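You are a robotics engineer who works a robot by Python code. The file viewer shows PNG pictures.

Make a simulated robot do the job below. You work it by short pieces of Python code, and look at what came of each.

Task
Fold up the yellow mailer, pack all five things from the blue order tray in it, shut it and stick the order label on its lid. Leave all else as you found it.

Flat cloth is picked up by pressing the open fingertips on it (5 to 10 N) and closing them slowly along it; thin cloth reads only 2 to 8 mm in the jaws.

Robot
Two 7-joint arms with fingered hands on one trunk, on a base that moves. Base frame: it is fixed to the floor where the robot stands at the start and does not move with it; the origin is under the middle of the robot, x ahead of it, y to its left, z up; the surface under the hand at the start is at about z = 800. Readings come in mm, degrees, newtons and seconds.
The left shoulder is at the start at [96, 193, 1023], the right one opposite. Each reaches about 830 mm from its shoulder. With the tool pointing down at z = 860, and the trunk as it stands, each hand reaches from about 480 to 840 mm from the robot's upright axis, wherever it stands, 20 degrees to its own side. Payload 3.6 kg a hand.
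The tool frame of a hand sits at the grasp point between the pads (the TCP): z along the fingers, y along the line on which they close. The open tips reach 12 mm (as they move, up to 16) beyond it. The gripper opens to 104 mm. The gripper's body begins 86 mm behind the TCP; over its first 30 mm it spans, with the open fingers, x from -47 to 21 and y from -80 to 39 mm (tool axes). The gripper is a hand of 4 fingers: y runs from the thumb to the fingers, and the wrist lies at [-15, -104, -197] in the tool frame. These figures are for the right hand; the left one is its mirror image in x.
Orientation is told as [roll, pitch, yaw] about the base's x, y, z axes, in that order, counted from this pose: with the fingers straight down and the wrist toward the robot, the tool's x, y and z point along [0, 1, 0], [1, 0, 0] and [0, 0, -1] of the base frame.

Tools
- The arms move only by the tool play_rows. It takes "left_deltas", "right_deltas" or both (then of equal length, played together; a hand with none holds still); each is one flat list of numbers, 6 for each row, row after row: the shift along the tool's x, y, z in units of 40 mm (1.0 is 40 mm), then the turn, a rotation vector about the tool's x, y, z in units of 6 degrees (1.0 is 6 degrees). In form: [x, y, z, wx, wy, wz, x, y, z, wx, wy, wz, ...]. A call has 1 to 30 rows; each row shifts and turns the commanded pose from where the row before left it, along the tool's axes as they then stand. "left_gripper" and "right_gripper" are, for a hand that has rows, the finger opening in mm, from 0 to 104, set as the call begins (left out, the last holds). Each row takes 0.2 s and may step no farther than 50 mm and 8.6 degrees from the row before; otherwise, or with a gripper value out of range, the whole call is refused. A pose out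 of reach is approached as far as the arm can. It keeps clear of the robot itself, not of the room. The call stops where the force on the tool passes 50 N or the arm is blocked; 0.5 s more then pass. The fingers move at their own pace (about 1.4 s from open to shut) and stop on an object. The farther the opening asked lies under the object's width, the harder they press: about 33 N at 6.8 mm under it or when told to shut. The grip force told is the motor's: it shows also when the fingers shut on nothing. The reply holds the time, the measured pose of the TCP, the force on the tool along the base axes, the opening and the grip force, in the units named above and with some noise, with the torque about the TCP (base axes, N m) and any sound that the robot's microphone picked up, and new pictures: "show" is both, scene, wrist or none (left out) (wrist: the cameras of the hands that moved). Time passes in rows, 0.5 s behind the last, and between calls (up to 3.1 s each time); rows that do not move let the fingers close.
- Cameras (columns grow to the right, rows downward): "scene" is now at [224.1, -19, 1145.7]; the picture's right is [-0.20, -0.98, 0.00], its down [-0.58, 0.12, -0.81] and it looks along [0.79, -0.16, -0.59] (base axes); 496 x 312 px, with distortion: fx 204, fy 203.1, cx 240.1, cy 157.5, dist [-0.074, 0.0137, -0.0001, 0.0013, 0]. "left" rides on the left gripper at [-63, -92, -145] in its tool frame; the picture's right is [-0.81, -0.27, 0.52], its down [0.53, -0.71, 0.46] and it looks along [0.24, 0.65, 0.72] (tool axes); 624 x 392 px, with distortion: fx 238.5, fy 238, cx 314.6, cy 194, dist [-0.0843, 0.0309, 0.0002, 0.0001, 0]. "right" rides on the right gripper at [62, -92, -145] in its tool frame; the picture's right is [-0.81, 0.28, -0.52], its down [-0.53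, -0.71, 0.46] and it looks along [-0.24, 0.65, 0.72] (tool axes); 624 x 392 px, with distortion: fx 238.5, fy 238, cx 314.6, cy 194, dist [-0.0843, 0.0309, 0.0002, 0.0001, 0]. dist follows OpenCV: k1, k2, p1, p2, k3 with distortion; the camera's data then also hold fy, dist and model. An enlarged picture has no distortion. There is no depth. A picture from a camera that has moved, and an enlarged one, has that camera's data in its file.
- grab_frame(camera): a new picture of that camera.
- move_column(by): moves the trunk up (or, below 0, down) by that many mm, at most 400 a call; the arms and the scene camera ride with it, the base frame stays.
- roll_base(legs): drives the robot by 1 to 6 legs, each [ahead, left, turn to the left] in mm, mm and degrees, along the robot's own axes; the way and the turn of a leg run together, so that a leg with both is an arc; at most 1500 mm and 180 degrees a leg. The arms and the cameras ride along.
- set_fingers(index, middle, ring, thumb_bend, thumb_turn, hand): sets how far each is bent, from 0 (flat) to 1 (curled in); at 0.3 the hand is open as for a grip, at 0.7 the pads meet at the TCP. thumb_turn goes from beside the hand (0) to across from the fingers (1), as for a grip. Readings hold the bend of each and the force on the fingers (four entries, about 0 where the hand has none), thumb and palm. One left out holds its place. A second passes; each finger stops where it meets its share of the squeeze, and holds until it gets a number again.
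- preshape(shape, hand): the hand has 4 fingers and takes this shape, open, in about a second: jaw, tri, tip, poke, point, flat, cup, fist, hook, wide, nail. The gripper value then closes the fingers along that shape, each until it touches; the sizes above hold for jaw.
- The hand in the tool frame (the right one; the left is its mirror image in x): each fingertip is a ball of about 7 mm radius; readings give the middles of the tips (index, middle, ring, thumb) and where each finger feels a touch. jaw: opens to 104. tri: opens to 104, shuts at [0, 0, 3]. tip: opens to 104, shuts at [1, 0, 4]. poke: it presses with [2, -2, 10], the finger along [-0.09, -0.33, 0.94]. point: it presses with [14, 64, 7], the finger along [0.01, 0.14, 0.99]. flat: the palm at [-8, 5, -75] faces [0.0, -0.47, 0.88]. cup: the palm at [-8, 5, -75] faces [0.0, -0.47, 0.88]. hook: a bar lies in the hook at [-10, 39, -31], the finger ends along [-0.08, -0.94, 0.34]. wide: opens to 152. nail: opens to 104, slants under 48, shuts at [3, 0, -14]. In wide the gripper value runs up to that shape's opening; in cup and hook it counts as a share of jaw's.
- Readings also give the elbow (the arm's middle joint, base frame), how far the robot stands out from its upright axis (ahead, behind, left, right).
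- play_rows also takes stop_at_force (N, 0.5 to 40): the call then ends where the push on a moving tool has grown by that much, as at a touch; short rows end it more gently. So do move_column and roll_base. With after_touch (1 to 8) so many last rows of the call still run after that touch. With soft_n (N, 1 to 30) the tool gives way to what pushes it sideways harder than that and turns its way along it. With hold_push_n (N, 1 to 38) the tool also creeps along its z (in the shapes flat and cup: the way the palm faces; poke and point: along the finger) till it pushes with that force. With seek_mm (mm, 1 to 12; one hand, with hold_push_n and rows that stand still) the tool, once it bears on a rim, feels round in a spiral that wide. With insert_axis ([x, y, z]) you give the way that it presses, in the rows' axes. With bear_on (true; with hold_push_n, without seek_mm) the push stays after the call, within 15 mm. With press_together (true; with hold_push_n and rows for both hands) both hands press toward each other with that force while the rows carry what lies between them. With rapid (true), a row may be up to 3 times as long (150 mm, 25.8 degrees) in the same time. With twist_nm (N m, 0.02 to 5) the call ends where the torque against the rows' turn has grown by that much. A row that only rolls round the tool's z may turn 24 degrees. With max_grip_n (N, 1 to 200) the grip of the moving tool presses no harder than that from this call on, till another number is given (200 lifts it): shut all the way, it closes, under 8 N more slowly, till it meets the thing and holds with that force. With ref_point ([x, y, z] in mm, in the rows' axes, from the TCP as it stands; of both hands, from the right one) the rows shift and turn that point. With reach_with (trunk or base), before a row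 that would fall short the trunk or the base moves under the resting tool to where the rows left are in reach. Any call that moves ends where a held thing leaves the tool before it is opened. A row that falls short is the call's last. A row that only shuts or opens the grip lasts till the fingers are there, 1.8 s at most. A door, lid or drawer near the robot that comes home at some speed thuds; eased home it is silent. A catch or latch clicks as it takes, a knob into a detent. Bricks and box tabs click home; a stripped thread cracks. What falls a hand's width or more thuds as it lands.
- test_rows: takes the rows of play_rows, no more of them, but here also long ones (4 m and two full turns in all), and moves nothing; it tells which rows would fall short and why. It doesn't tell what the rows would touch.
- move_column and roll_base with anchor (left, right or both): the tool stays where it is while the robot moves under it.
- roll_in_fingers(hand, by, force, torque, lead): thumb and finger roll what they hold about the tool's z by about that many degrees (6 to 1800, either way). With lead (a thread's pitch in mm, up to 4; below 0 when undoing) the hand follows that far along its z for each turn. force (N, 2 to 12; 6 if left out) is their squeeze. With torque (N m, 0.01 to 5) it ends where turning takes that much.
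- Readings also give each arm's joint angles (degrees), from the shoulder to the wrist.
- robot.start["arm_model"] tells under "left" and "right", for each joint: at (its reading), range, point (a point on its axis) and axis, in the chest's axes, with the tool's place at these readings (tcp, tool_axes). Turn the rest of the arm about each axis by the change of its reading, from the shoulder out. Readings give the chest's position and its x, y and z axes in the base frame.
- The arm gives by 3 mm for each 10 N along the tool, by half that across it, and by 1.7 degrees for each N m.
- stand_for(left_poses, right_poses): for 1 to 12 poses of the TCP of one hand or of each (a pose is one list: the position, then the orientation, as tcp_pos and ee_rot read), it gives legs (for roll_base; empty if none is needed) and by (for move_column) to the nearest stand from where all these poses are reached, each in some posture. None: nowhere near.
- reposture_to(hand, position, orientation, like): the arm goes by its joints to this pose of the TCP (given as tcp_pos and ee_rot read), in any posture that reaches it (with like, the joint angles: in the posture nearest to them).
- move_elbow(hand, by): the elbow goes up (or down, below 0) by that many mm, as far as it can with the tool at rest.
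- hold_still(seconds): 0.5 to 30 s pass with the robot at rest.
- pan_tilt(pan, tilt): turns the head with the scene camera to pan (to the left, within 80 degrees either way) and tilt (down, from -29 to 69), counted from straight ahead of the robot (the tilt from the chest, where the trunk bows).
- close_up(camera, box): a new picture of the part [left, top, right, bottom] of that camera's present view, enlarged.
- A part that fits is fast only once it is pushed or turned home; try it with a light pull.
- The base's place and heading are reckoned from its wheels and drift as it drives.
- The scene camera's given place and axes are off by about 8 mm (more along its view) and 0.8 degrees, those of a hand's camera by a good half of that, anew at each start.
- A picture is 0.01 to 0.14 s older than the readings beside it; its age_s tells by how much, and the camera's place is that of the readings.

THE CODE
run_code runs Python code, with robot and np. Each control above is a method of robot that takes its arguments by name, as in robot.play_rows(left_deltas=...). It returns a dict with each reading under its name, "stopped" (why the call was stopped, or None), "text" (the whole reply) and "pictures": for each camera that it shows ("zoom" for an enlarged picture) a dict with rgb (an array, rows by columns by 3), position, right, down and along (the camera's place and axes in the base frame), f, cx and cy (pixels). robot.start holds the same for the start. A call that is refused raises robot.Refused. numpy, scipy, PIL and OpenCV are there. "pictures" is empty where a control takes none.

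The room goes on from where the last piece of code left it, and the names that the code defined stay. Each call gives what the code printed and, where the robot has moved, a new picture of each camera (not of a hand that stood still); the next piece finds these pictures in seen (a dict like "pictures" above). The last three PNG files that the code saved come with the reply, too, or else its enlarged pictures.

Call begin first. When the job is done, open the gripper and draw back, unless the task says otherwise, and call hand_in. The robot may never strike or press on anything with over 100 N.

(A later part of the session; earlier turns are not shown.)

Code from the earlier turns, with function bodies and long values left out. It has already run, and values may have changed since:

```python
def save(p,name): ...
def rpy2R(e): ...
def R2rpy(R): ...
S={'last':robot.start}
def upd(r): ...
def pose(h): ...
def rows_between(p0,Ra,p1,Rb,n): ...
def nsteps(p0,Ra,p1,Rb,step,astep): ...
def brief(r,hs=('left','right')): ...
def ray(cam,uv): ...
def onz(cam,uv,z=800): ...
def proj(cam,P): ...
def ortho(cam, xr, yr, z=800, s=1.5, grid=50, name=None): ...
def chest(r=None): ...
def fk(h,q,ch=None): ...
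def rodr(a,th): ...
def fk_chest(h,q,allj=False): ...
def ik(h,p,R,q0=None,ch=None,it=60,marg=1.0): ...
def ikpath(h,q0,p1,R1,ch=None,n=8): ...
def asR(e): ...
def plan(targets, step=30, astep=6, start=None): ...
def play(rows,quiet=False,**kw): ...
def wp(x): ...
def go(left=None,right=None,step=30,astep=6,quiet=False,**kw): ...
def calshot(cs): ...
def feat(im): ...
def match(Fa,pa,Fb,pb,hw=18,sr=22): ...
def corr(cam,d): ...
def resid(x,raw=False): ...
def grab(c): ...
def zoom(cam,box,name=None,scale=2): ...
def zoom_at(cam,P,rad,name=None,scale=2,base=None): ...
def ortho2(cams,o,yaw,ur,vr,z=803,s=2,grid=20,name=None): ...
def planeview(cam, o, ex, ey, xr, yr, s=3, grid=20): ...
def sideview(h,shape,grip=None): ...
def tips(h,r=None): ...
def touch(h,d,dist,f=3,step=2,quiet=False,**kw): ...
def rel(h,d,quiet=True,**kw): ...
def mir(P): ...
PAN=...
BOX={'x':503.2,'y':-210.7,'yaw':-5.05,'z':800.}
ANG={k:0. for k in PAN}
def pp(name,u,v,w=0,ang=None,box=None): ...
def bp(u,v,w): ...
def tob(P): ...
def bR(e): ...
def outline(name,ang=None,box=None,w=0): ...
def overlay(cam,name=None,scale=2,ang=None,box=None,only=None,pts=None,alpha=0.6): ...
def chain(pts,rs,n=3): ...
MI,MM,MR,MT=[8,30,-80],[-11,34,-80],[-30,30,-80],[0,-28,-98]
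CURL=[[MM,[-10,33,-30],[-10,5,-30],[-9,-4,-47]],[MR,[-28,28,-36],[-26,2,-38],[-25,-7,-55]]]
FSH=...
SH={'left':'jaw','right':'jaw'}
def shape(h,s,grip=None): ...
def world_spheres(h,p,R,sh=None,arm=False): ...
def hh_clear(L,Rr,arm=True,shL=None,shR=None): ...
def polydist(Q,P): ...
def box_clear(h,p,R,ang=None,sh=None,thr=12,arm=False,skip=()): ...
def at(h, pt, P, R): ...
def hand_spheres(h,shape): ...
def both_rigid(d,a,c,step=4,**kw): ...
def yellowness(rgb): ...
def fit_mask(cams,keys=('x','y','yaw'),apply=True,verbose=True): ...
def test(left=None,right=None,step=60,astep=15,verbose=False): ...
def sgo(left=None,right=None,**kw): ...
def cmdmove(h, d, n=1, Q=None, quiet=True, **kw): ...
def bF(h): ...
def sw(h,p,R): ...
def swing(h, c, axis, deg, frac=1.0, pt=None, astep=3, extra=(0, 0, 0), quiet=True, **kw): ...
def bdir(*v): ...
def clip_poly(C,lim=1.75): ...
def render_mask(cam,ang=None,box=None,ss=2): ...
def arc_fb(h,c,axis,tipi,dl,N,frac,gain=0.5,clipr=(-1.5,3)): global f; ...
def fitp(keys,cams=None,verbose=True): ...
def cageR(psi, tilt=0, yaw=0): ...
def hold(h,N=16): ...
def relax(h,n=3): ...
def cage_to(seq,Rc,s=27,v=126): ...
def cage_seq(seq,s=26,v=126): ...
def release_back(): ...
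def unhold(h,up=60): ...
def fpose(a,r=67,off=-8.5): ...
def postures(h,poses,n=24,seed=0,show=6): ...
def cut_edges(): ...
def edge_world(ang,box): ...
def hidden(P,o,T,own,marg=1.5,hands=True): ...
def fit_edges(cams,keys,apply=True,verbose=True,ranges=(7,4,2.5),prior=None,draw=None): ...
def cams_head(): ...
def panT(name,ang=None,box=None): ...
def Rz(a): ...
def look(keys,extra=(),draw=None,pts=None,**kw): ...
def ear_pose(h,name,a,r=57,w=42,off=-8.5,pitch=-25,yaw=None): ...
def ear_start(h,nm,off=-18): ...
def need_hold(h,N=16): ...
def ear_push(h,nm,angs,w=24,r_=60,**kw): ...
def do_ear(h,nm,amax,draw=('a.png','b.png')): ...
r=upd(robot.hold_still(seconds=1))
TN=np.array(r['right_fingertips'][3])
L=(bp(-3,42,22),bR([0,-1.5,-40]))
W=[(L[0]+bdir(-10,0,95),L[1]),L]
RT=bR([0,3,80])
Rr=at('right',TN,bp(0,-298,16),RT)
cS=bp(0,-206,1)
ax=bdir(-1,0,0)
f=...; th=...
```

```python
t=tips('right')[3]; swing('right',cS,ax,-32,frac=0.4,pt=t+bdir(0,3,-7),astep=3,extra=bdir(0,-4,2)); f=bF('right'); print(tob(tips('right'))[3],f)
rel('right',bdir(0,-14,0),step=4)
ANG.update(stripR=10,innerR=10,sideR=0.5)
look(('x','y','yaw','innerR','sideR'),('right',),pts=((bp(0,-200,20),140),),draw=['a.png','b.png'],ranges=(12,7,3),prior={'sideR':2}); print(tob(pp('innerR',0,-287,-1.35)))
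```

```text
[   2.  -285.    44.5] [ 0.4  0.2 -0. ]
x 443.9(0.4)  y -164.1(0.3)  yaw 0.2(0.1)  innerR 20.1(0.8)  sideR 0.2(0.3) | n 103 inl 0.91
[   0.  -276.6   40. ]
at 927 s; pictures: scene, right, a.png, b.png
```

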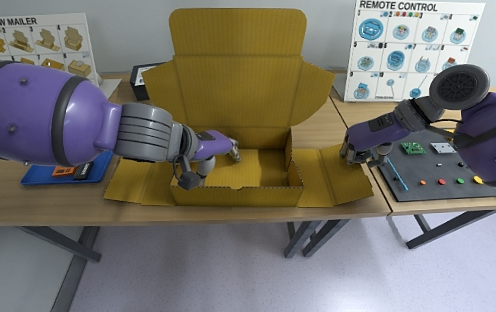

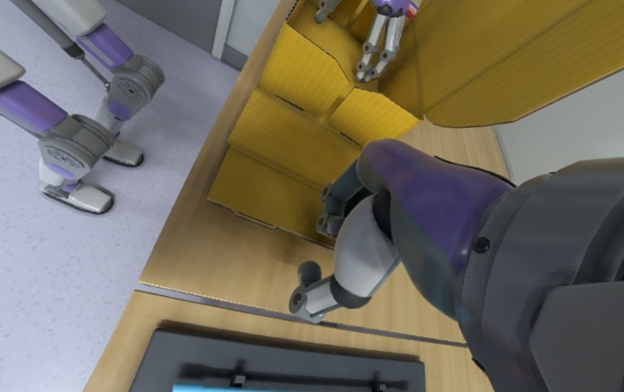

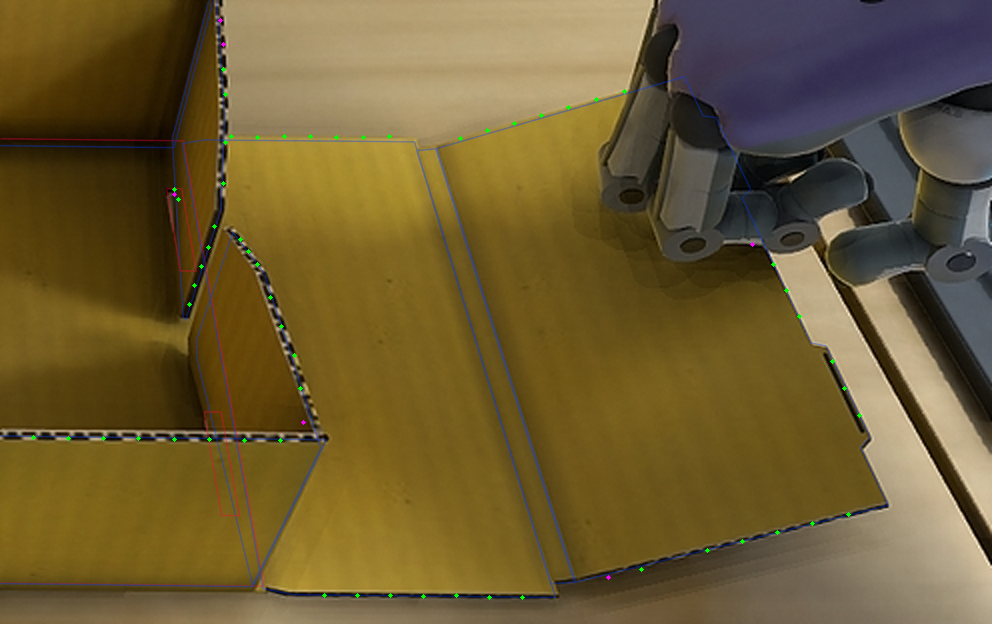

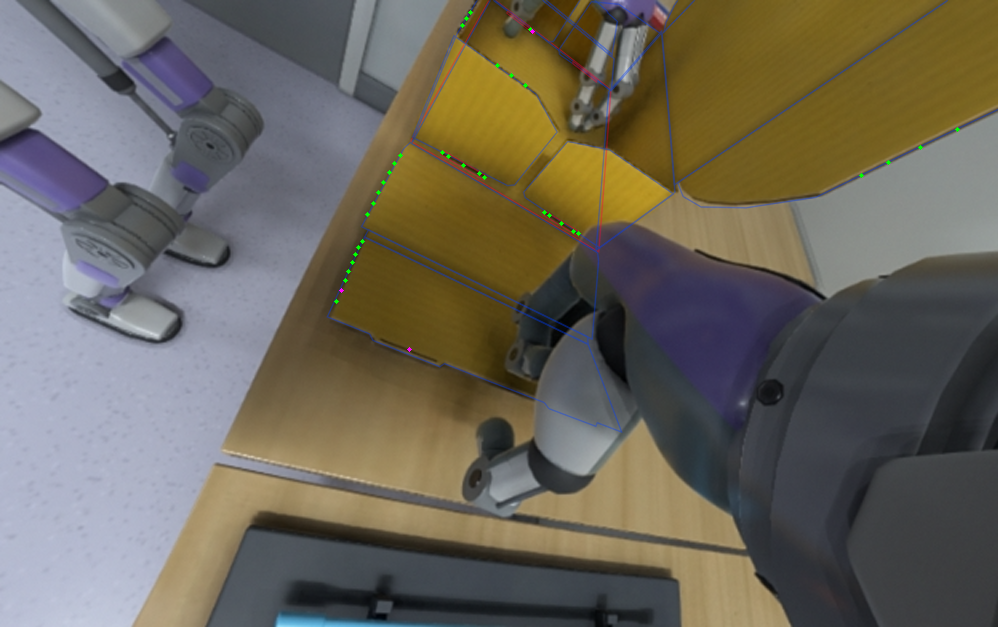

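```python
def sideang(sd,s,phi): return {'side'+sd:s,'strip'+sd:phi*0.4 if phi<100 else phi*np.interp(phi,[100,180],[0.4,0.5]),'inner'+sd:phi-(phi*0.4 if phi<100 else phi*np.interp(phi,[100,180],[0.4,0.5]))}
def thumb_pose(h,s,phi,ov=13,off=-8.5,tilt=-15,yaw=82):
    sd='R' if h=='right' else 'L'; sg=-1 if sd=='R' else 1
    return at(h,TN,pp('inner'+sd,0,sg*(287-ov),off,sideang(sd,s,phi)),bR([0,tilt,-sg*yaw]))
ANG.update(sideang('R',0.3,30))
W=[at('right',TN,bp(0,-300,46),bR([0,-15,82])),at('right',TN,bp(0,-297,24),bR([0,-15,82])),thumb_pose('right',0,30,off=-11)]
for w in W: print(box_clear('right',*w,thr=10))
need_hold('left',20); sgo(right=W,step=6,quiet=True)
def side_look(h,draw=None,extra=(),keys=None,ranges=(12,7,3)):
    sd='R' if h=='right' else 'L'; sg=-1 if sd=='R' else 1; o='left' if h=='right' else 'right'
    c=look(keys or ('x','y','yaw','side'+sd,'inner'+sd),(h,o)+tuple(extra),pts=((bp(0,sg*160,70),170),),draw=draw,ranges=ranges)
    print('   side %.1f phi %.1f'%(ANG['side'+sd],ANG['strip'+sd]+ANG['inner'+sd])); return c
for seq in (((0,38),(8,43),(20,46)),((32,48),(45,50))):
    r=sgo(right=[thumb_pose('right',*a) for a in seq],step=5,quiet=True); f=bF('right'); print(seq[-1],f,S['last']['right_finger forces'],S['last']['left_mean force'])
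    ANG.update(sideang('R',*seq[-1])); side_look('right',draw=['a.png','b.png'])
```

```text
[]
[('innerR', 'index', 1), ('innerR', 'indextip', 4), ('innerR', 'middle', 0), ('innerR', 'middletip', 2), ('innerR', 'ring', 3), ('innerR', 'ringtip', 7)]
[('innerR', 'thumb', 4), ('innerR', 'thumbtip', 3)]
(20, 46) [-0.2 -0.5 -0.6] [0.0, 0.0, 0.0, 0.0, 0.9, 0.0] [-2.18, 3.81, 19.94]
x 443.4(0.2)  y -164.4(0.2)  yaw 0.4(0.1)  sideR 20.3(0.3)  innerR 26.6(0.5) | n 197 inl 0.91
   side 20.3 phi 45.0
(45, 50) [ 0.6 -0.9 -0.2] [0.0, 0.0, 0.0, 0.0, 0.9, 0.1] [-2.66, 3.66, 20.08]
x 443.5(0.2)  y -164.6(0.2)  yaw 0.1(0.1)  sideR 46.1(0.2)  innerR 27.1(0.4) | n 187 inl 0.90
   side 46.1 phi 47.1
at 945 s; pictures: scene, right, a.png, b.png
```

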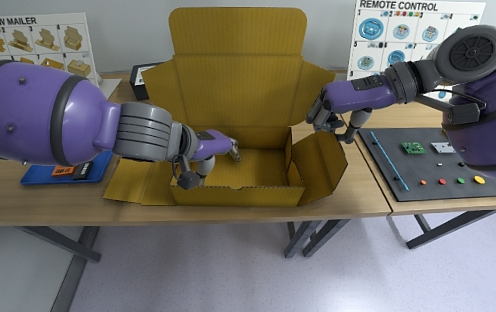

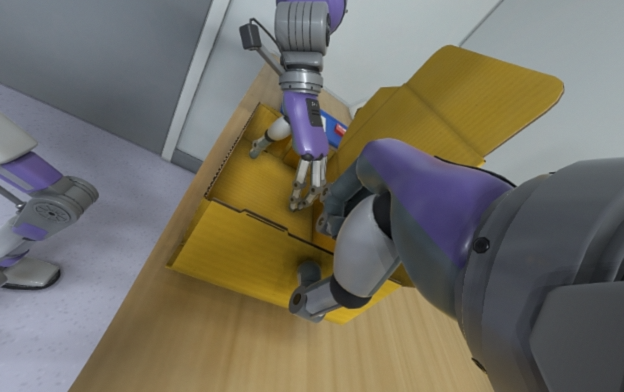

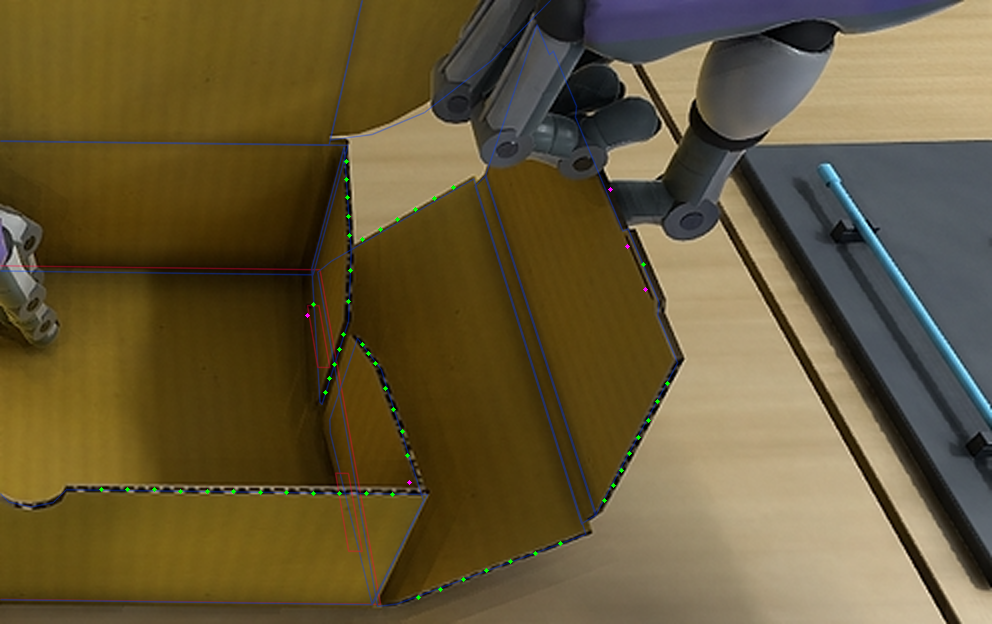

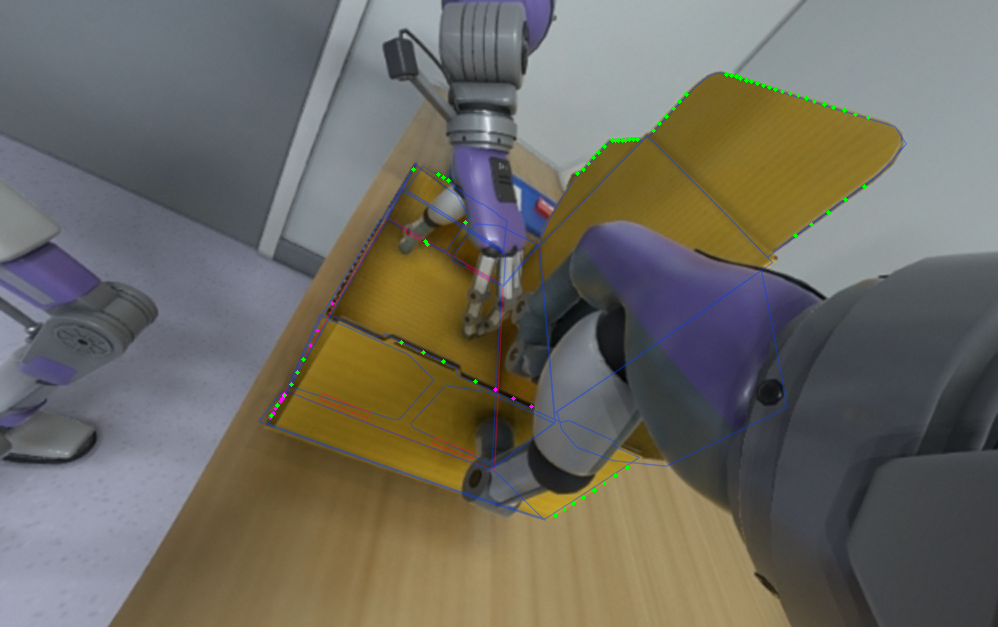

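```python
for s,phi,tl,ov in ((60,50,-12,14),(75,52,-8,15),(89,55,-4,16),(90,70,0,18),(90,85,4,20),(90,100,14,22)):
    w=thumb_pose('right',s,phi,ov=ov,tilt=tl); print(s,phi,sw('right',*w),hh_clear(pose('left'),w),box_clear('right',*w,ang=sideang('R',s,phi),thr=8))
for seq in (((55,49,14,-8.5,-13),(66,50,14,-8.5,-10)),((77,52,15,-8.5,-8),(88,54,16,-8.5,-4))):
    r=sgo(right=[thumb_pose('right',*a) for a in seq],step=4,quiet=True); f=bF('right'); print(seq[-1],f,S['last']['right_finger forces'],S['last']['left_mean force'])
    ANG.update(sideang('R',*seq[-1][:2])); side_look('right',draw=['a.png','b.png','c.png'])
    if abs(ANG['sideR']-seq[-1][0])>6: break
```

```text
60 50 388 (114.4, 'palm', 'middle') [('innerR', 'thumbtip', -1)]
75 52 385 (79.7, 'palm', 'middle') [('innerR', 'thumbtip', -1)]
89 55 388 (44.1, 'palm', 'middle') [('innerR', 'thumbtip', 0)]
90 70 392 (23.0, 'palm', 'middle') [('innerR', 'thumbtip', 0)]
90 85 397 (9.3, 'palm', 'middle') [('innerR', 'thumbtip', 0)]
90 100 409 (1.3, 'index', 'middle') [('innerR', 'thumb', 7), ('innerR', 'thumbtip', 0)]
(66, 50, 14, -8.5, -10) [ 0.  -1.1 -0.1] [0.1, 0.1, 0.1, 0.1, 0.9, 0.0] [-2.22, 3.32, 19.79]
x 443.4(0.1)  y -164.6(0.3)  yaw 0.3(0.1)  sideR 66.7(0.2)  innerR 29.2(0.4) | n 170 inl 0.87
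   side 66.7 phi 49.2
(88, 54, 16, -8.5, -4) [ 0.2 -0.4  1.1] [0.1, 0.1, 0.1, 0.0, 1.2, 0.0] [-1.24, 3.0, 19.63]
x 443.9(0.1)  y -164.7(0.3)  yaw 0.8(0.1)  sideR 90.9(0.3)  innerR 29.0(0.5) | n 153 inl 0.85
   side 90.9 phi 50.6
at 959 s; pictures: scene, right, a.png, b.png, c.png
```

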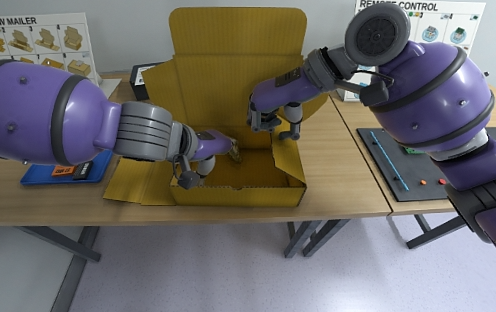

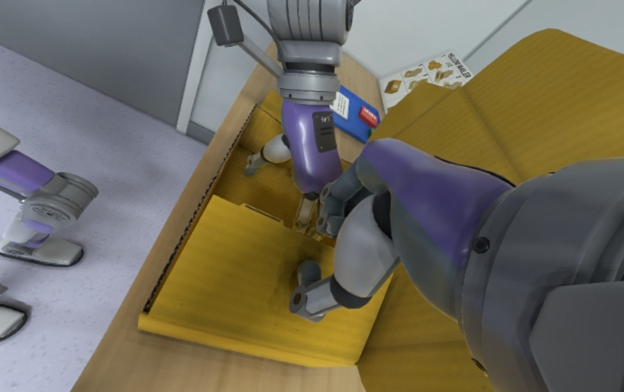

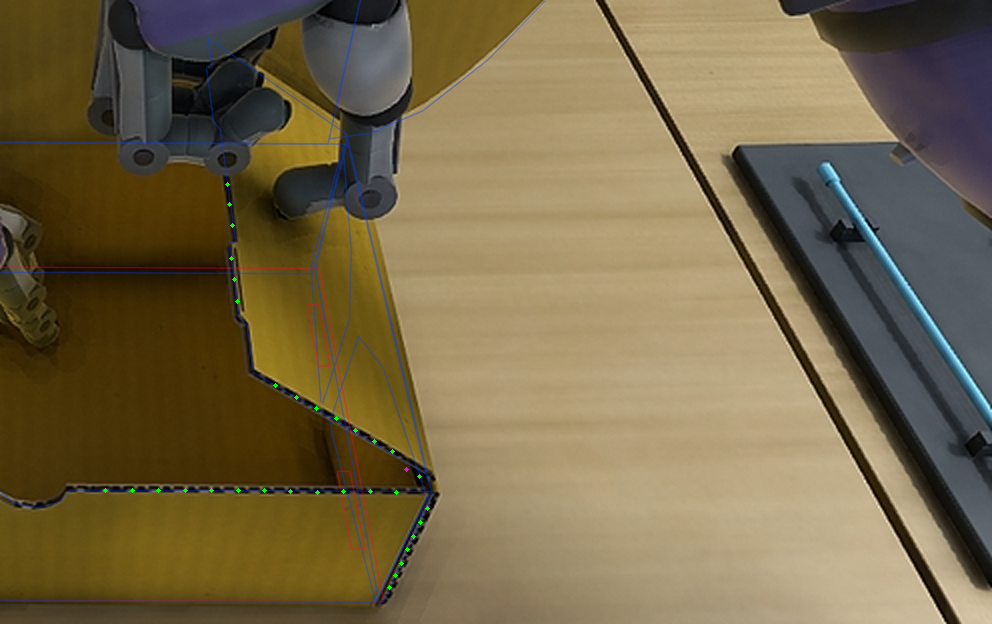

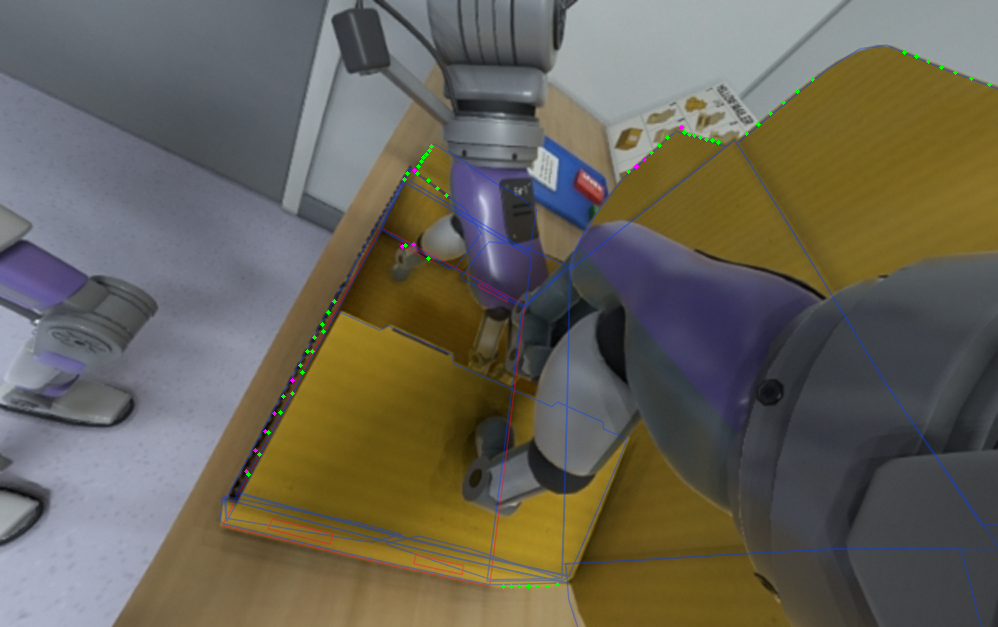

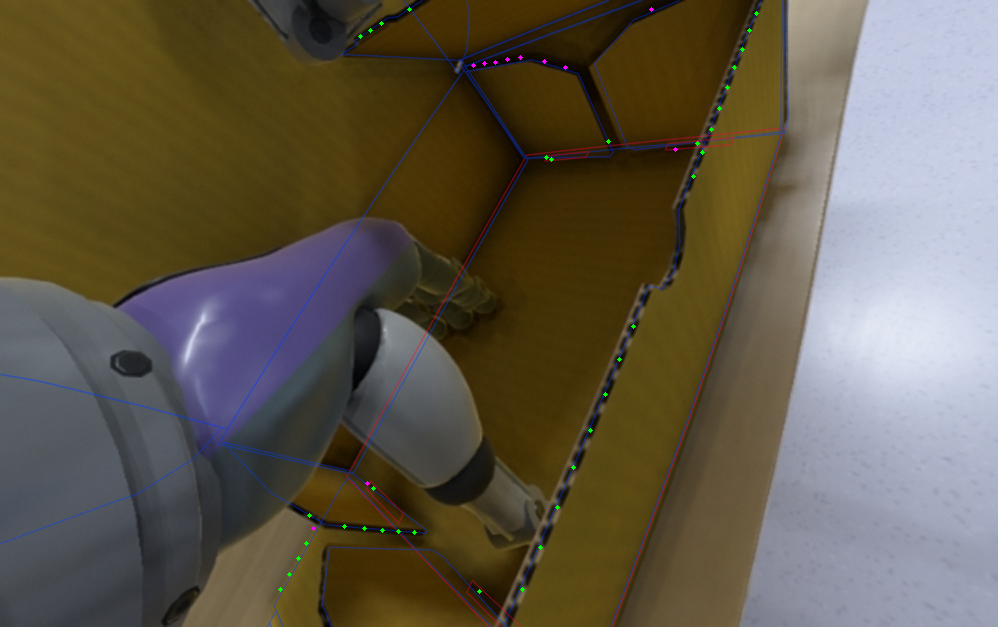

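```python
import inspect
print(BOX, ANG)
print(pose('left'), pose('right'))
```

```text
{'x': np.float64(443.8907954459835), 'y': np.float64(-164.6892206298196), 'yaw': np.float64(0.7515824859263255), 'z': 799.5, 'hw': -1.0} {'base': 0.0, 'front': np.float64(88.8620133609492), 'back': np.float64(90.71208064314943), 'lid': np.float64(-3.593485997774939), 'tuck': np.float64(2.133406853605136), 'dustL': 0, 'earFL': np.float64(93.61456510780846), 'earBL': 95, 'sideL': 1, 'stripL': 0.0, 'innerL': 6.5, 'dustR': 0.0, 'earFR': np.float64(94.00369090491036), 'earBR': np.float64(94.70175880485967), 'sideR': np.float64(90.88014611110279), 'stripR': 21.6, 'innerR': np.float64(28.97226851492891)}
(array([ 440.7, -122.2,  811.5]), array([[ 0.6,  0.8,  0. ],
       [ 0.8, -0.6, -0. ],
       [ 0. ,  0. , -1. ]])) (array([ 449.1, -217.8,  915.5]), array([[-1. ,  0.1,  0. ],
       [ 0.1,  1. ,  0.1],
       [-0. ,  0.1, -1. ]]))
at 959 s; pictures: none, as the robot has not moved
```

```python
for c in ['scene','left','right']:
    g=grab(c); save(g['rgb'] if isinstance(g,dict) else g, 'now_'+c)
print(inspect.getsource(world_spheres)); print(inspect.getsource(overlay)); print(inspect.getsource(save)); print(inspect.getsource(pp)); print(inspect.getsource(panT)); print(PAN.keys()); print({k:(v[0],v[1]) for k,v in PAN.items()})
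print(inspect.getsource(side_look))
```

```text
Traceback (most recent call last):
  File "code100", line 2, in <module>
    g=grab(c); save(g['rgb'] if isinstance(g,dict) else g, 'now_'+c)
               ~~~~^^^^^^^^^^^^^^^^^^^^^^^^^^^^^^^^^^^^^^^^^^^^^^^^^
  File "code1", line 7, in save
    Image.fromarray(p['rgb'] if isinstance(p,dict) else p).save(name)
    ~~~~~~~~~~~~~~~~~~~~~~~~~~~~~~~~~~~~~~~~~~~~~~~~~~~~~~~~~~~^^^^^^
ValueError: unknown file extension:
at 961 s; pictures: none, as the robot has not moved
```

```python
for c in ['scene','left','right']:
    g=grab(c); save(g, 'now_'+c+'.png')
print({k:(v[0],v[1]) for k,v in PAN.items()})
```

```text
{'base': (None, None), 'front': ('base', ('u', -81.3)), 'back': ('base', ('u', 81.3)), 'lid': ('back', ('u', 159.5)), 'tuck': ('lid', ('u', 318)), 'dustL': ('lid', ('v', 115)), 'earFL': ('front', ('v', 123)), 'earBL': ('back', ('v', 122.5)), 'sideL': ('base', ('v', 125.3)), 'stripL': ('sideL', ('v', 204)), 'innerL': ('stripL', ('v', 210.5)), 'dustR': ('lid', ('v', -115)), 'earFR': ('front', ('v', -123)), 'earBR': ('back', ('v', -122.5)), 'sideR': ('base', ('v', -125.3)), 'stripR': ('sideR', ('v', -204)), 'innerR': ('stripR', ('v', -210.5))}
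at 964 s; pictures: now_scene.png, now_left.png, now_right.png
```

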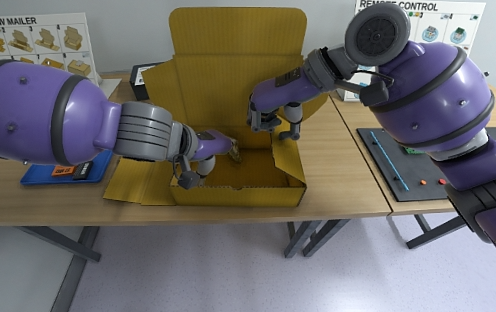

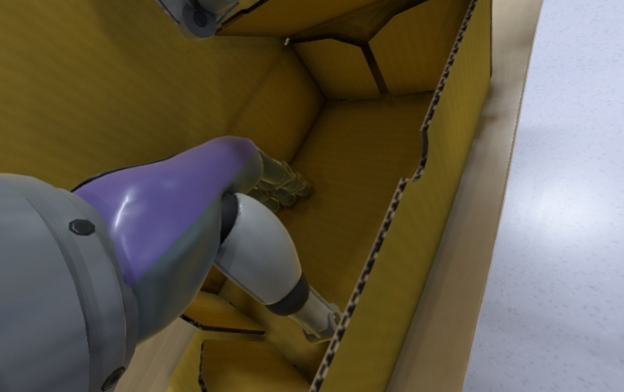

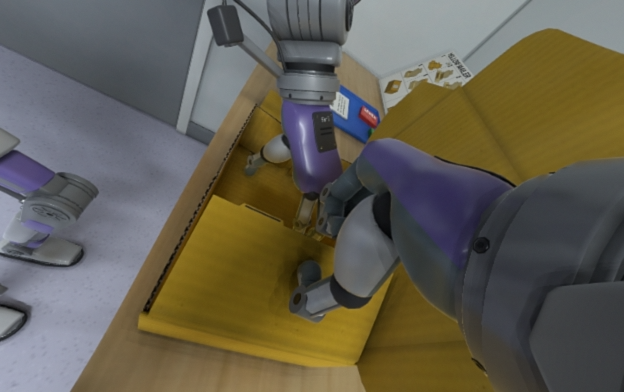

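```python
need_hold('left',18)
L=pose('left')
for phi,tilt,ov in [(60,-2,17),(70,0,18),(80,2,19),(85,3,20)]:
    T=thumb_pose('right',88,phi,ov,-8.5,tilt)
    print(phi,T[0],hh_clear(L,T),box_clear('right',*T,ang=sideang('R',90,phi-2),thr=10),sw('right',*T))
print(bF('right'),bF('left'))
print(FSH.keys(), SH)
```

```text
60 [ 450.  -213.8  908.3] (38.9, 'palm', 'middle') [('innerR', 'middle', 9), ('innerR', 'thumbtip', 1)] 392
70 [ 449.8 -208.9  898. ] (27.0, 'palm', 'middle') [('innerR', 'thumbtip', 1)] 393
80 [ 449.7 -205.8  887.2] (16.8, 'palm', 'middle') [('innerR', 'thumbtip', 0)] 396
85 [ 449.7 -205.4  881.6] (13.3, 'palm', 'middle') [('innerR', 'thumb', 9), ('innerR', 'thumbtip', 0)] 397
[ 0.3 -0.6  1.1] [-1.5  2.6 19.7]
dict_keys(['jaw', 'shut', 'point', 'poke', 'flat', 'nail', 'tip', 'nailT', 'hook', 'nailC']) {'left': 'jaw', 'right': 'nailC'}
at 968 s; pictures: scene
```

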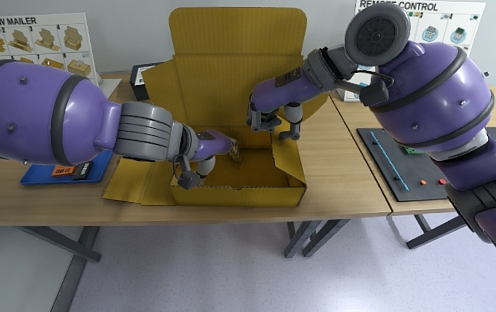

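```python
W=[thumb_pose('right',88,phi,ov,-8.5,tilt) for phi,tilt,ov in [(62,-2,17),(72,0,18),(84,3,20)]]
sgo(right=W,step=5,astep=2)
print(bF('right'),bF('left'))
ANG.update(sideang('R',90,82))
c=side_look('right',draw=['a.png','b.png','c.png'])
```

```text
t=972.1 stopped=None
 right p=[450.1, -204.3, 883.5] rot=[-0.1, 3.1, 82.5] F=[-0.5, -0.7, 1.0] w=24.4 g=0.8
  right joints allow a turn about the tool's z of: [170.0, -160.0]
[-0.3  0.2  1.9] [-1.6  2.  19.7]
x 444.1(0.2)  y -165.1(0.3)  yaw 0.4(0.1)  sideR 94.9(0.3)  innerR 42.7(0.5) | n 136 inl 0.76
   side 94.9 phi 75.5
at 974 s; pictures: scene, right, a.png, b.png, c.png
```

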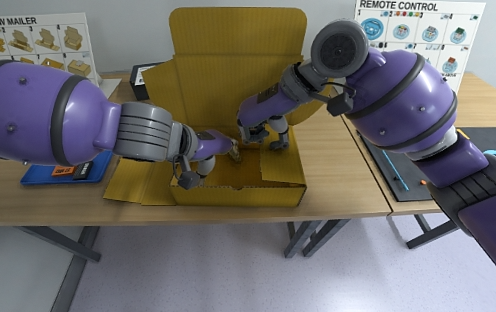

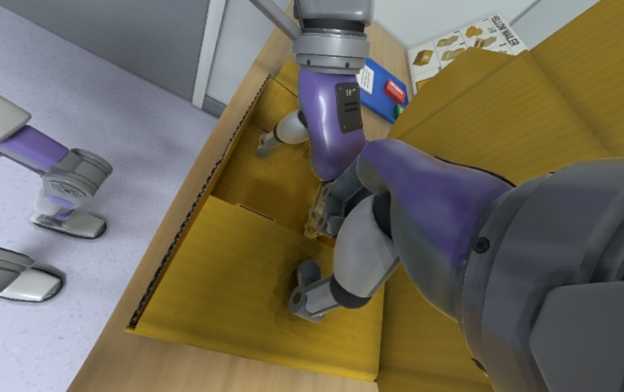

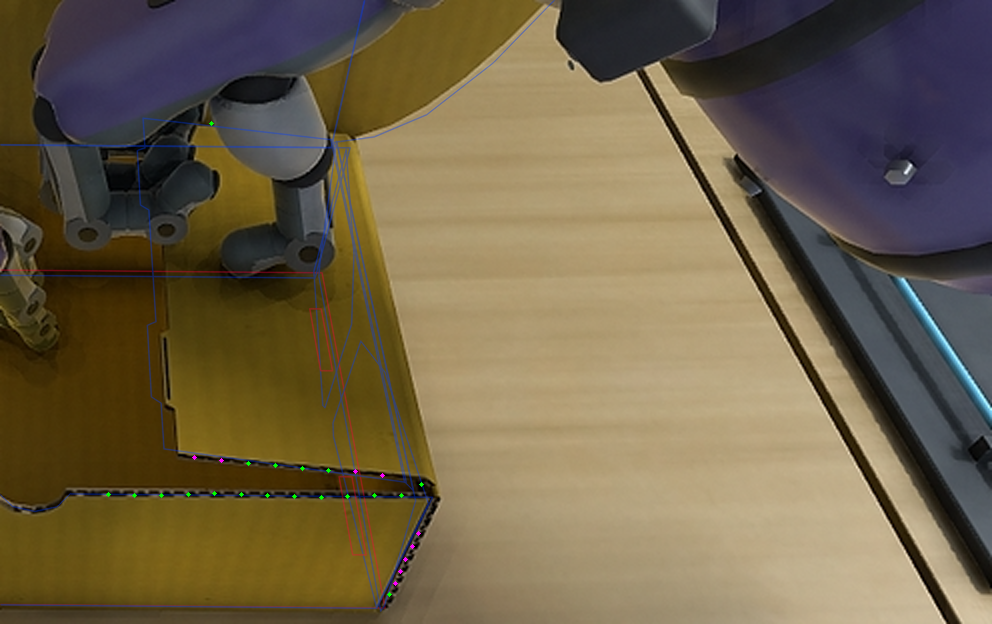

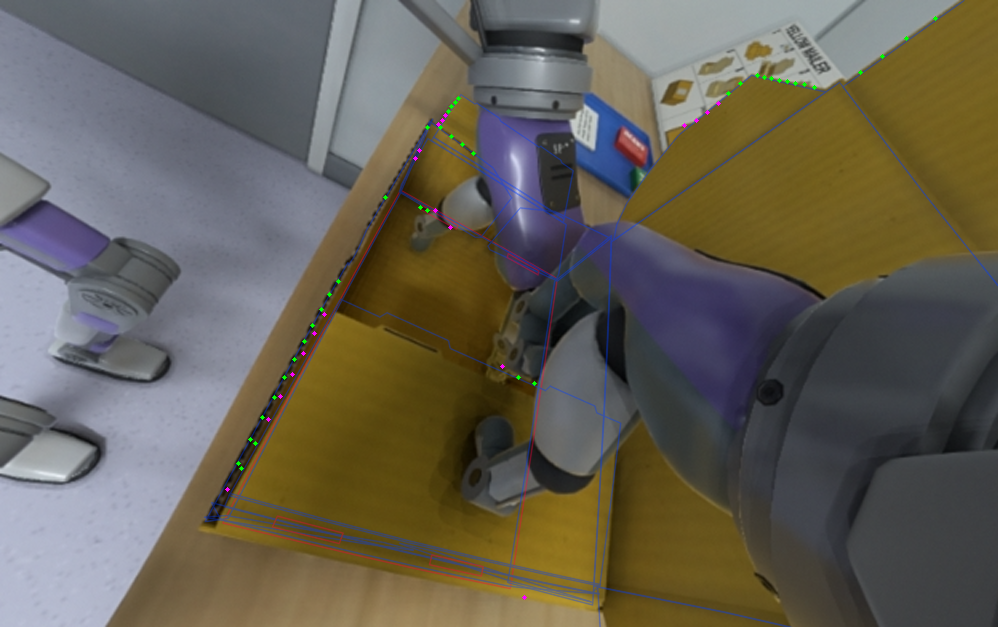

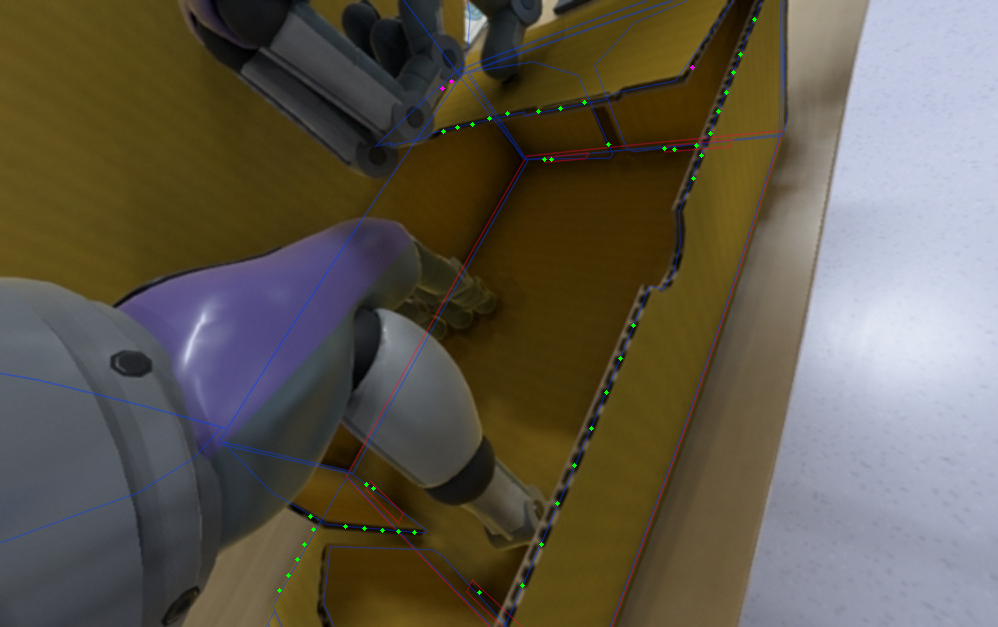

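```python
ANG.update(sideang('R',90,80))
c=side_look('right',keys=('x','y','yaw','sideR','stripR','innerR'),draw=[None,None,None])
W=[thumb_pose('right',s,phi,ov,-8.5,tilt) for s,phi,tilt,ov in [(88,70,0,18),(86,55,-4,18),(76,46,-8,18),(66,42,-12,18)]]
sgo(right=W,step=8,astep=2,quiet=True)
print(bF('right'),bF('left'))
ANG.update(sideang('R',68,42))
c=side_look('right',keys=('x','y','yaw','sideR','stripR','innerR'),draw=['a.png','b.png',None])
```

```text
x 443.5(0.2)  y -166.6(0.4)  yaw 0.5(0.1)  sideR 95.9(0.4)  stripR 32.7(5.2)  innerR 41.9(5.1) | n 135 inl 0.77
   side 95.9 phi 74.6
[ 0.   0.1 -0.1] [-1.4  2.4 20.1]
x 444.1(0.1)  y -164.9(0.2)  yaw 0.2(0.1)  sideR 68.7(0.2)  stripR 15.2(3.5)  innerR 40.2(3.6) | n 168 inl 0.90
   side 68.7 phi 55.4
at 985 s; pictures: scene, right, a.png, b.png
```

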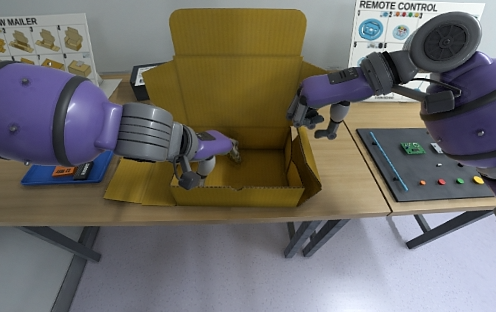

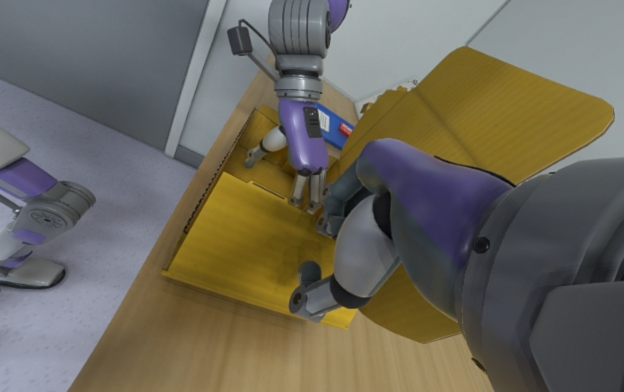

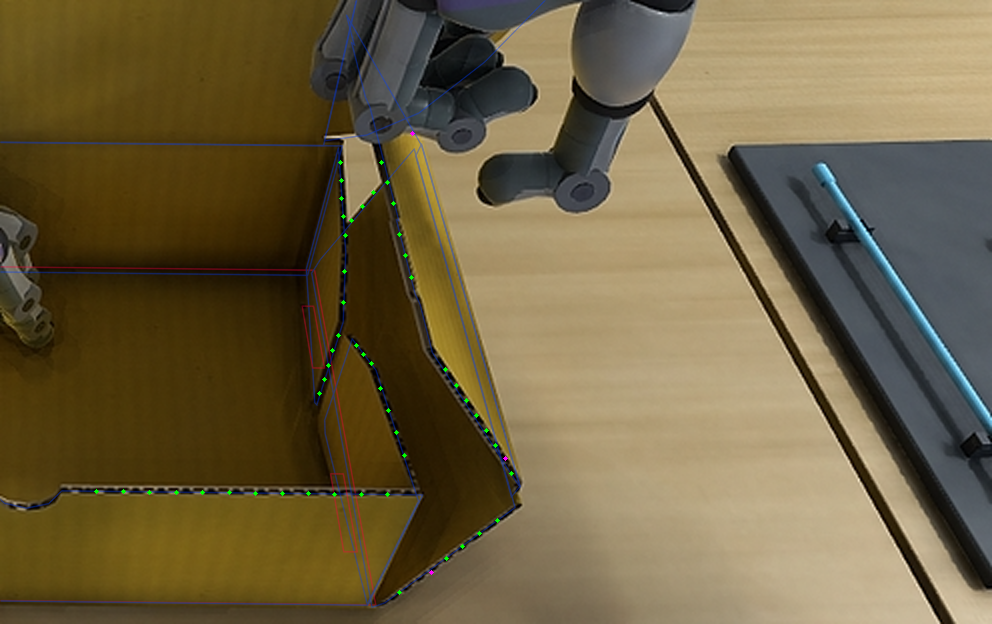

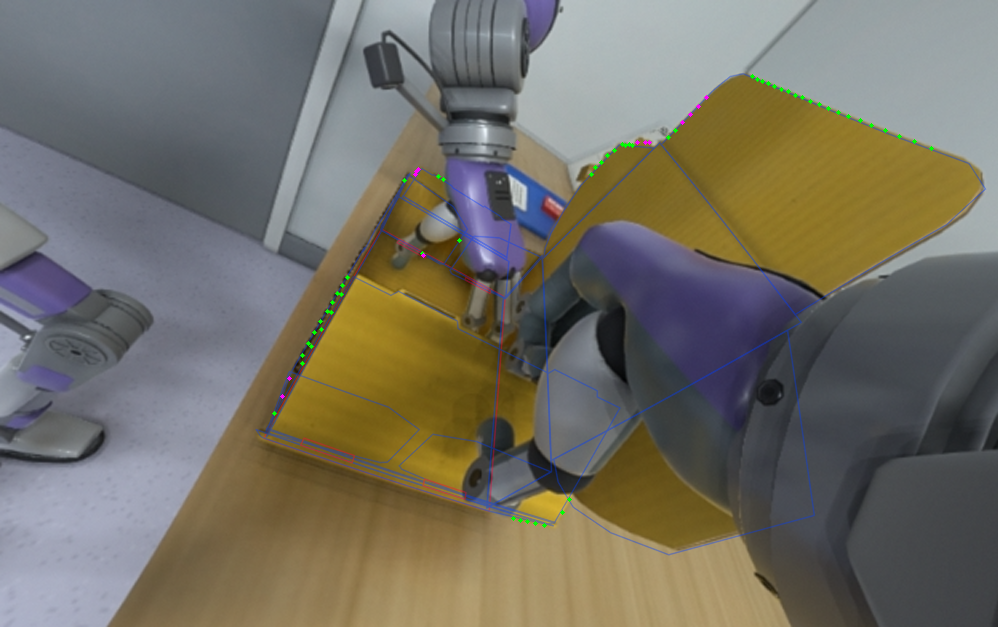

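```python
p,R=pose('right')
sgo(right=[(p+bdir(0,-25,15),R),(bp(-10,-215,215),bR([0,0,86]))],step=20,quiet=True)
shape('right','jaw',70)
print(np.array(FSH['jaw']),np.array(FSH['shut']))
r=S['last']; print(r['right_fingertips'] if 'right_fingertips' in r else [k for k in r])
print((tips('right')-pose('right')[0])@pose('right')[1])
def jawtips(w):
    t=w/104; return (np.array(FSH['jaw'])*t+np.array(FSH['shut'])*(1-t))[:,-1]
print(jawtips(70))
```

```text
[[[  8  30 -80]
  [  7  45 -35]
  [  6  54 -11]
  [  6  58   3]]

 [[-11  34 -80]
  [-11  62 -41]
  [-11  64 -13]
  [-11  59   4]]

 [[-30  30 -80]
  [-29  52 -40]
  [-28  58 -16]
  [-27  60   0]]

 [[  0 -28 -98]
  [  0 -42 -50]
  [  0 -54 -18]
  [  0 -59   2]]] [[[  8  30 -80]
  [  7  27 -32]
  [  6  17  -8]
  [  6   7   4]]

 [[-11  34 -80]
  [-11  38 -31]
  [-11  21  -8]
  [-11   7   4]]

 [[-30  30 -80]
  [-29  30 -36]
  [-28  19 -12]
  [-27   8   0]]

 [[  0 -28 -98]
  [  0 -29 -48]
  [  0 -18 -16]
  [  0  -8   3]]]
[[5.7, 41.6, 3.9], [-11.1, 41.5, 4.3], [-27.0, 41.5, -0.1], [-0.4, -42.3, 2.8]]
[[  5.7  41.6   3.9]
 [-11.1  41.5   4.3]
 [-27.   41.5  -0.1]
 [ -0.4 -42.3   2.8]]
[[  6.   41.3   3.3]
 [-11.   42.    4. ]
 [-27.   43.    0. ]
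 [  0.  -42.3   2.3]]
at 992 s; pictures: scene, right
```

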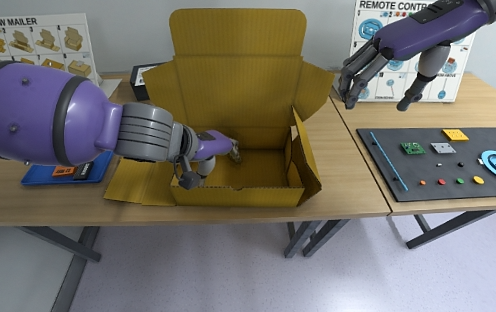

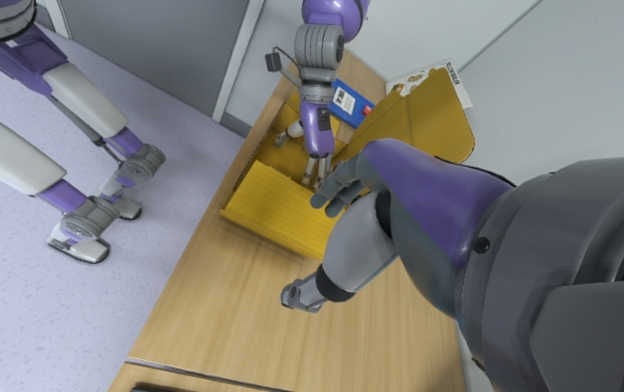

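```python
def fin_pose(h,s,phi,r=50,w=70,tilt=0,off=-8.5,u=2,yaw=90):
    sd='R' if h=='right' else 'L'; sg=-1 if sd=='R' else 1
    return at(h,[-11,w/2+6.7,4.2],pp('inner'+sd,u,sg*(210.5+r),off,sideang(sd,s,phi)),bR([0,tilt,-sg*yaw]))
c=side_look('right',keys=('x','y','yaw','sideR','innerR'))
L=pose('left')
for s,phi,w,off in [(69,55,70,-30),(69,55,70,-8.5),(80,58,70,-8.5),(89,62,70,-8.5),(89,80,70,-8.5),(89,100,48,-8.5),(89,115,48,-8.5),(89,130,48,-8.5),(89,145,36,-8.5),(89,160,24,-8.5),(89,178,10,-8.5)]:
    T=fin_pose('right',s,phi,50,w,0,off)
    th=tob(T[0]+T[1]@np.array([0,-w/2-7.3,2.8])); mi=tob(T[0]+T[1]@np.array([-11,w/2+6.7,4.2]))
    print(s,phi,w,'mid',mi,'thumb',th,hh_clear(L,T,shR=float(w)),box_clear('right',*T,ang=sideang('R',s,phi),sh=float(w),thr=8,arm=True),sw('right',*T))
```

```text
x 444.0(0.2)  y -165.2(0.3)  yaw 0.1(0.1)  sideR 68.8(0.2)  innerR 40.3(0.4) | n 158 inl 0.87
   side 68.8 phi 55.5
69 55 70 mid [   2.  -149.5  138. ] thumb [  -9.  -233.5  139.4] (152.8, 'palm', 'middle') [] 402
69 55 70 mid [   2.  -131.6  126. ] thumb [  -9.  -215.6  127.4] (132.2, 'index', 'middle') [('innerR', 'index', 7), ('innerR', 'indextip', 1), ('innerR', 'middle', 2), ('innerR', 'middletip', 0), ('innerR', 'ring', 7), ('innerR', 'ringtip', 1)] 397
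80 58 70 mid [   2.  -105.3  123.2] thumb [  -9.  -189.3  124.6] (106.4, 'palm', 'middle') [('innerR', 'indextip', 1), ('innerR', 'middle', 6), ('innerR', 'middletip', 0), ('innerR', 'ringtip', 2)] 393
89 62 70 mid [  2.  -84.  115.8] thumb [  -9.  -168.   117.2] (83.8, 'palm', 'middle') [('innerR', 'indextip', 1), ('innerR', 'middletip', 0), ('innerR', 'ringtip', 3)] 390
89 80 70 mid [  2.  -75.7 101.5] thumb [  -9.  -159.7  102.9] (71.8, 'index', 'middle') [('innerR', 'indextip', 1), ('innerR', 'middletip', 0), ('innerR', 'ringtip', 4)] 389
89 100 48 mid [  2.  -72.   83.7] thumb [  -9.  -134.    85.1] (59.5, 'palm', 'middle') [('sideR', 'thumbtip', 2), ('stripR', 'thumbtip', 3), ('innerR', 'indextip', 1), ('innerR', 'middletip', 0), ('innerR', 'ringtip', 5), ('innerR', 'thumbtip', 3)] 389
89 115 48 mid [  2.  -73.2  70. ] thumb [  -9.  -135.2   71.4] (56.9, 'index', 'middle') [('sideR', 'thumb', 7), ('sideR', 'thumbtip', 2), ('stripR', 'thumb', 8), ('stripR', 'thumbtip', 1), ('innerR', 'indextip', 1), ('innerR', 'middletip', 0), ('innerR', 'ringtip', 5), ('innerR', 'thumb', 8), ('innerR', 'thumbtip', 6)] 389
89 130 48 mid [  2.  -77.7  57. ] thumb [  -9.  -139.7   58.4] (59.7, 'index', 'middle') [('sideR', 'thumb', 7), ('sideR', 'thumbtip', 6), ('stripR', 'thumb', 7), ('stripR', 'thumbtip', 7), ('innerR', 'indextip', 1), ('innerR', 'middletip', 0), ('innerR', 'ringtip', 4)] 390
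89 145 36 mid [  2.  -85.3  45.7] thumb [  -9.  -135.3   47.1] (62.2, 'index', 'middle') [('sideR', 'thumb', 4), ('sideR', 'thumbtip', 2), ('stripR', 'thumb', 4), ('innerR', 'indextip', 0), ('innerR', 'middletip', 1), ('innerR', 'ringtip', 4)] 392
89 160 24 mid [  2.  -95.5  36.7] thumb [  -9.  -133.5   38.1] (67.7, 'index', 'middle') [('sideR', 'thumb', 5), ('sideR', 'thumbtip', 1), ('stripR', 'thumb', 5), ('innerR', 'indextip', 0), ('innerR', 'middletip', 1), ('innerR', 'ringtip', 3)] 393
89 178 10 mid [   2.  -110.1   29.8] thumb [  -9.  -134.1   31.2] (77.6, 'index', 'middle') [('earFR', 'index', 7), ('earFR', 'indextip', -1), ('earFR', 'middletip', 2), ('earBR', 'middletip', -2), ('earBR', 'ringtip', -1), ('sideR', 'indextip', 7), ('sideR', 'middletip', 7), ('sideR', 'ringtip', 8), ('sideR', 'thumb', 8), ('sideR', 'thumbtip', 1), ('innerR', 'indextip', 0), ('innerR', 'middletip', 0), ('innerR', 'ringtip', 2), ('innerR', 'thumbtip', 8)] 394
at 995 s; pictures: 1273_zoom.png
```

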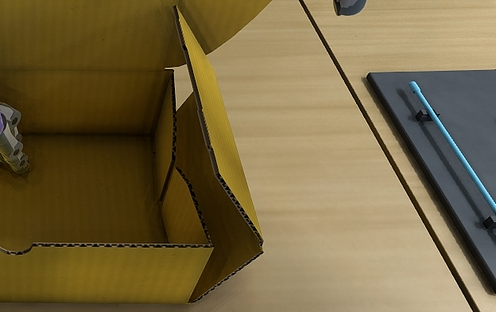

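```python
need_hold('left',18)
T0=fin_pose('right',69,55,50,70,0,-28)
sgo(right=[(T0[0]+[0,-15,25],T0[1]),T0],step=20,quiet=True)
W=[fin_pose('right',s,phi,50,70) for s,phi in [(69,55),(79,58),(88,62),(89,72),(89,82)]]
sgo(right=W,step=6,quiet=True)
print(bF('right'),bF('left'))
sgo(right=[fin_pose('right',89,91,50,70),fin_pose('right',89,100,50,70)],step=3,quiet=True)
print(bF('right'),bF('left'),S['last']['right_finger forces'])
ANG.update(sideang('R',90,100))
c=side_look('right',keys=('x','y','yaw','sideR','innerR'),draw=['a.png',None,'c.png'])
```

```text
[-0.4 -0.1  1. ] [-1.4  1.8 19.9]
[0.3 0.3 2. ] [-1.7  1.8 20.3] [0.0, 2.0, 0.0, 0.0, 0.0, 0.1]
x 444.3(0.2)  y -165.9(0.3)  yaw 0.5(0.1)  sideR 91.8(0.3)  innerR 56.2(0.7) | n 131 inl 0.77
   side 91.8 phi 96.2
at 1009 s; pictures: scene, right, a.png, c.png
```

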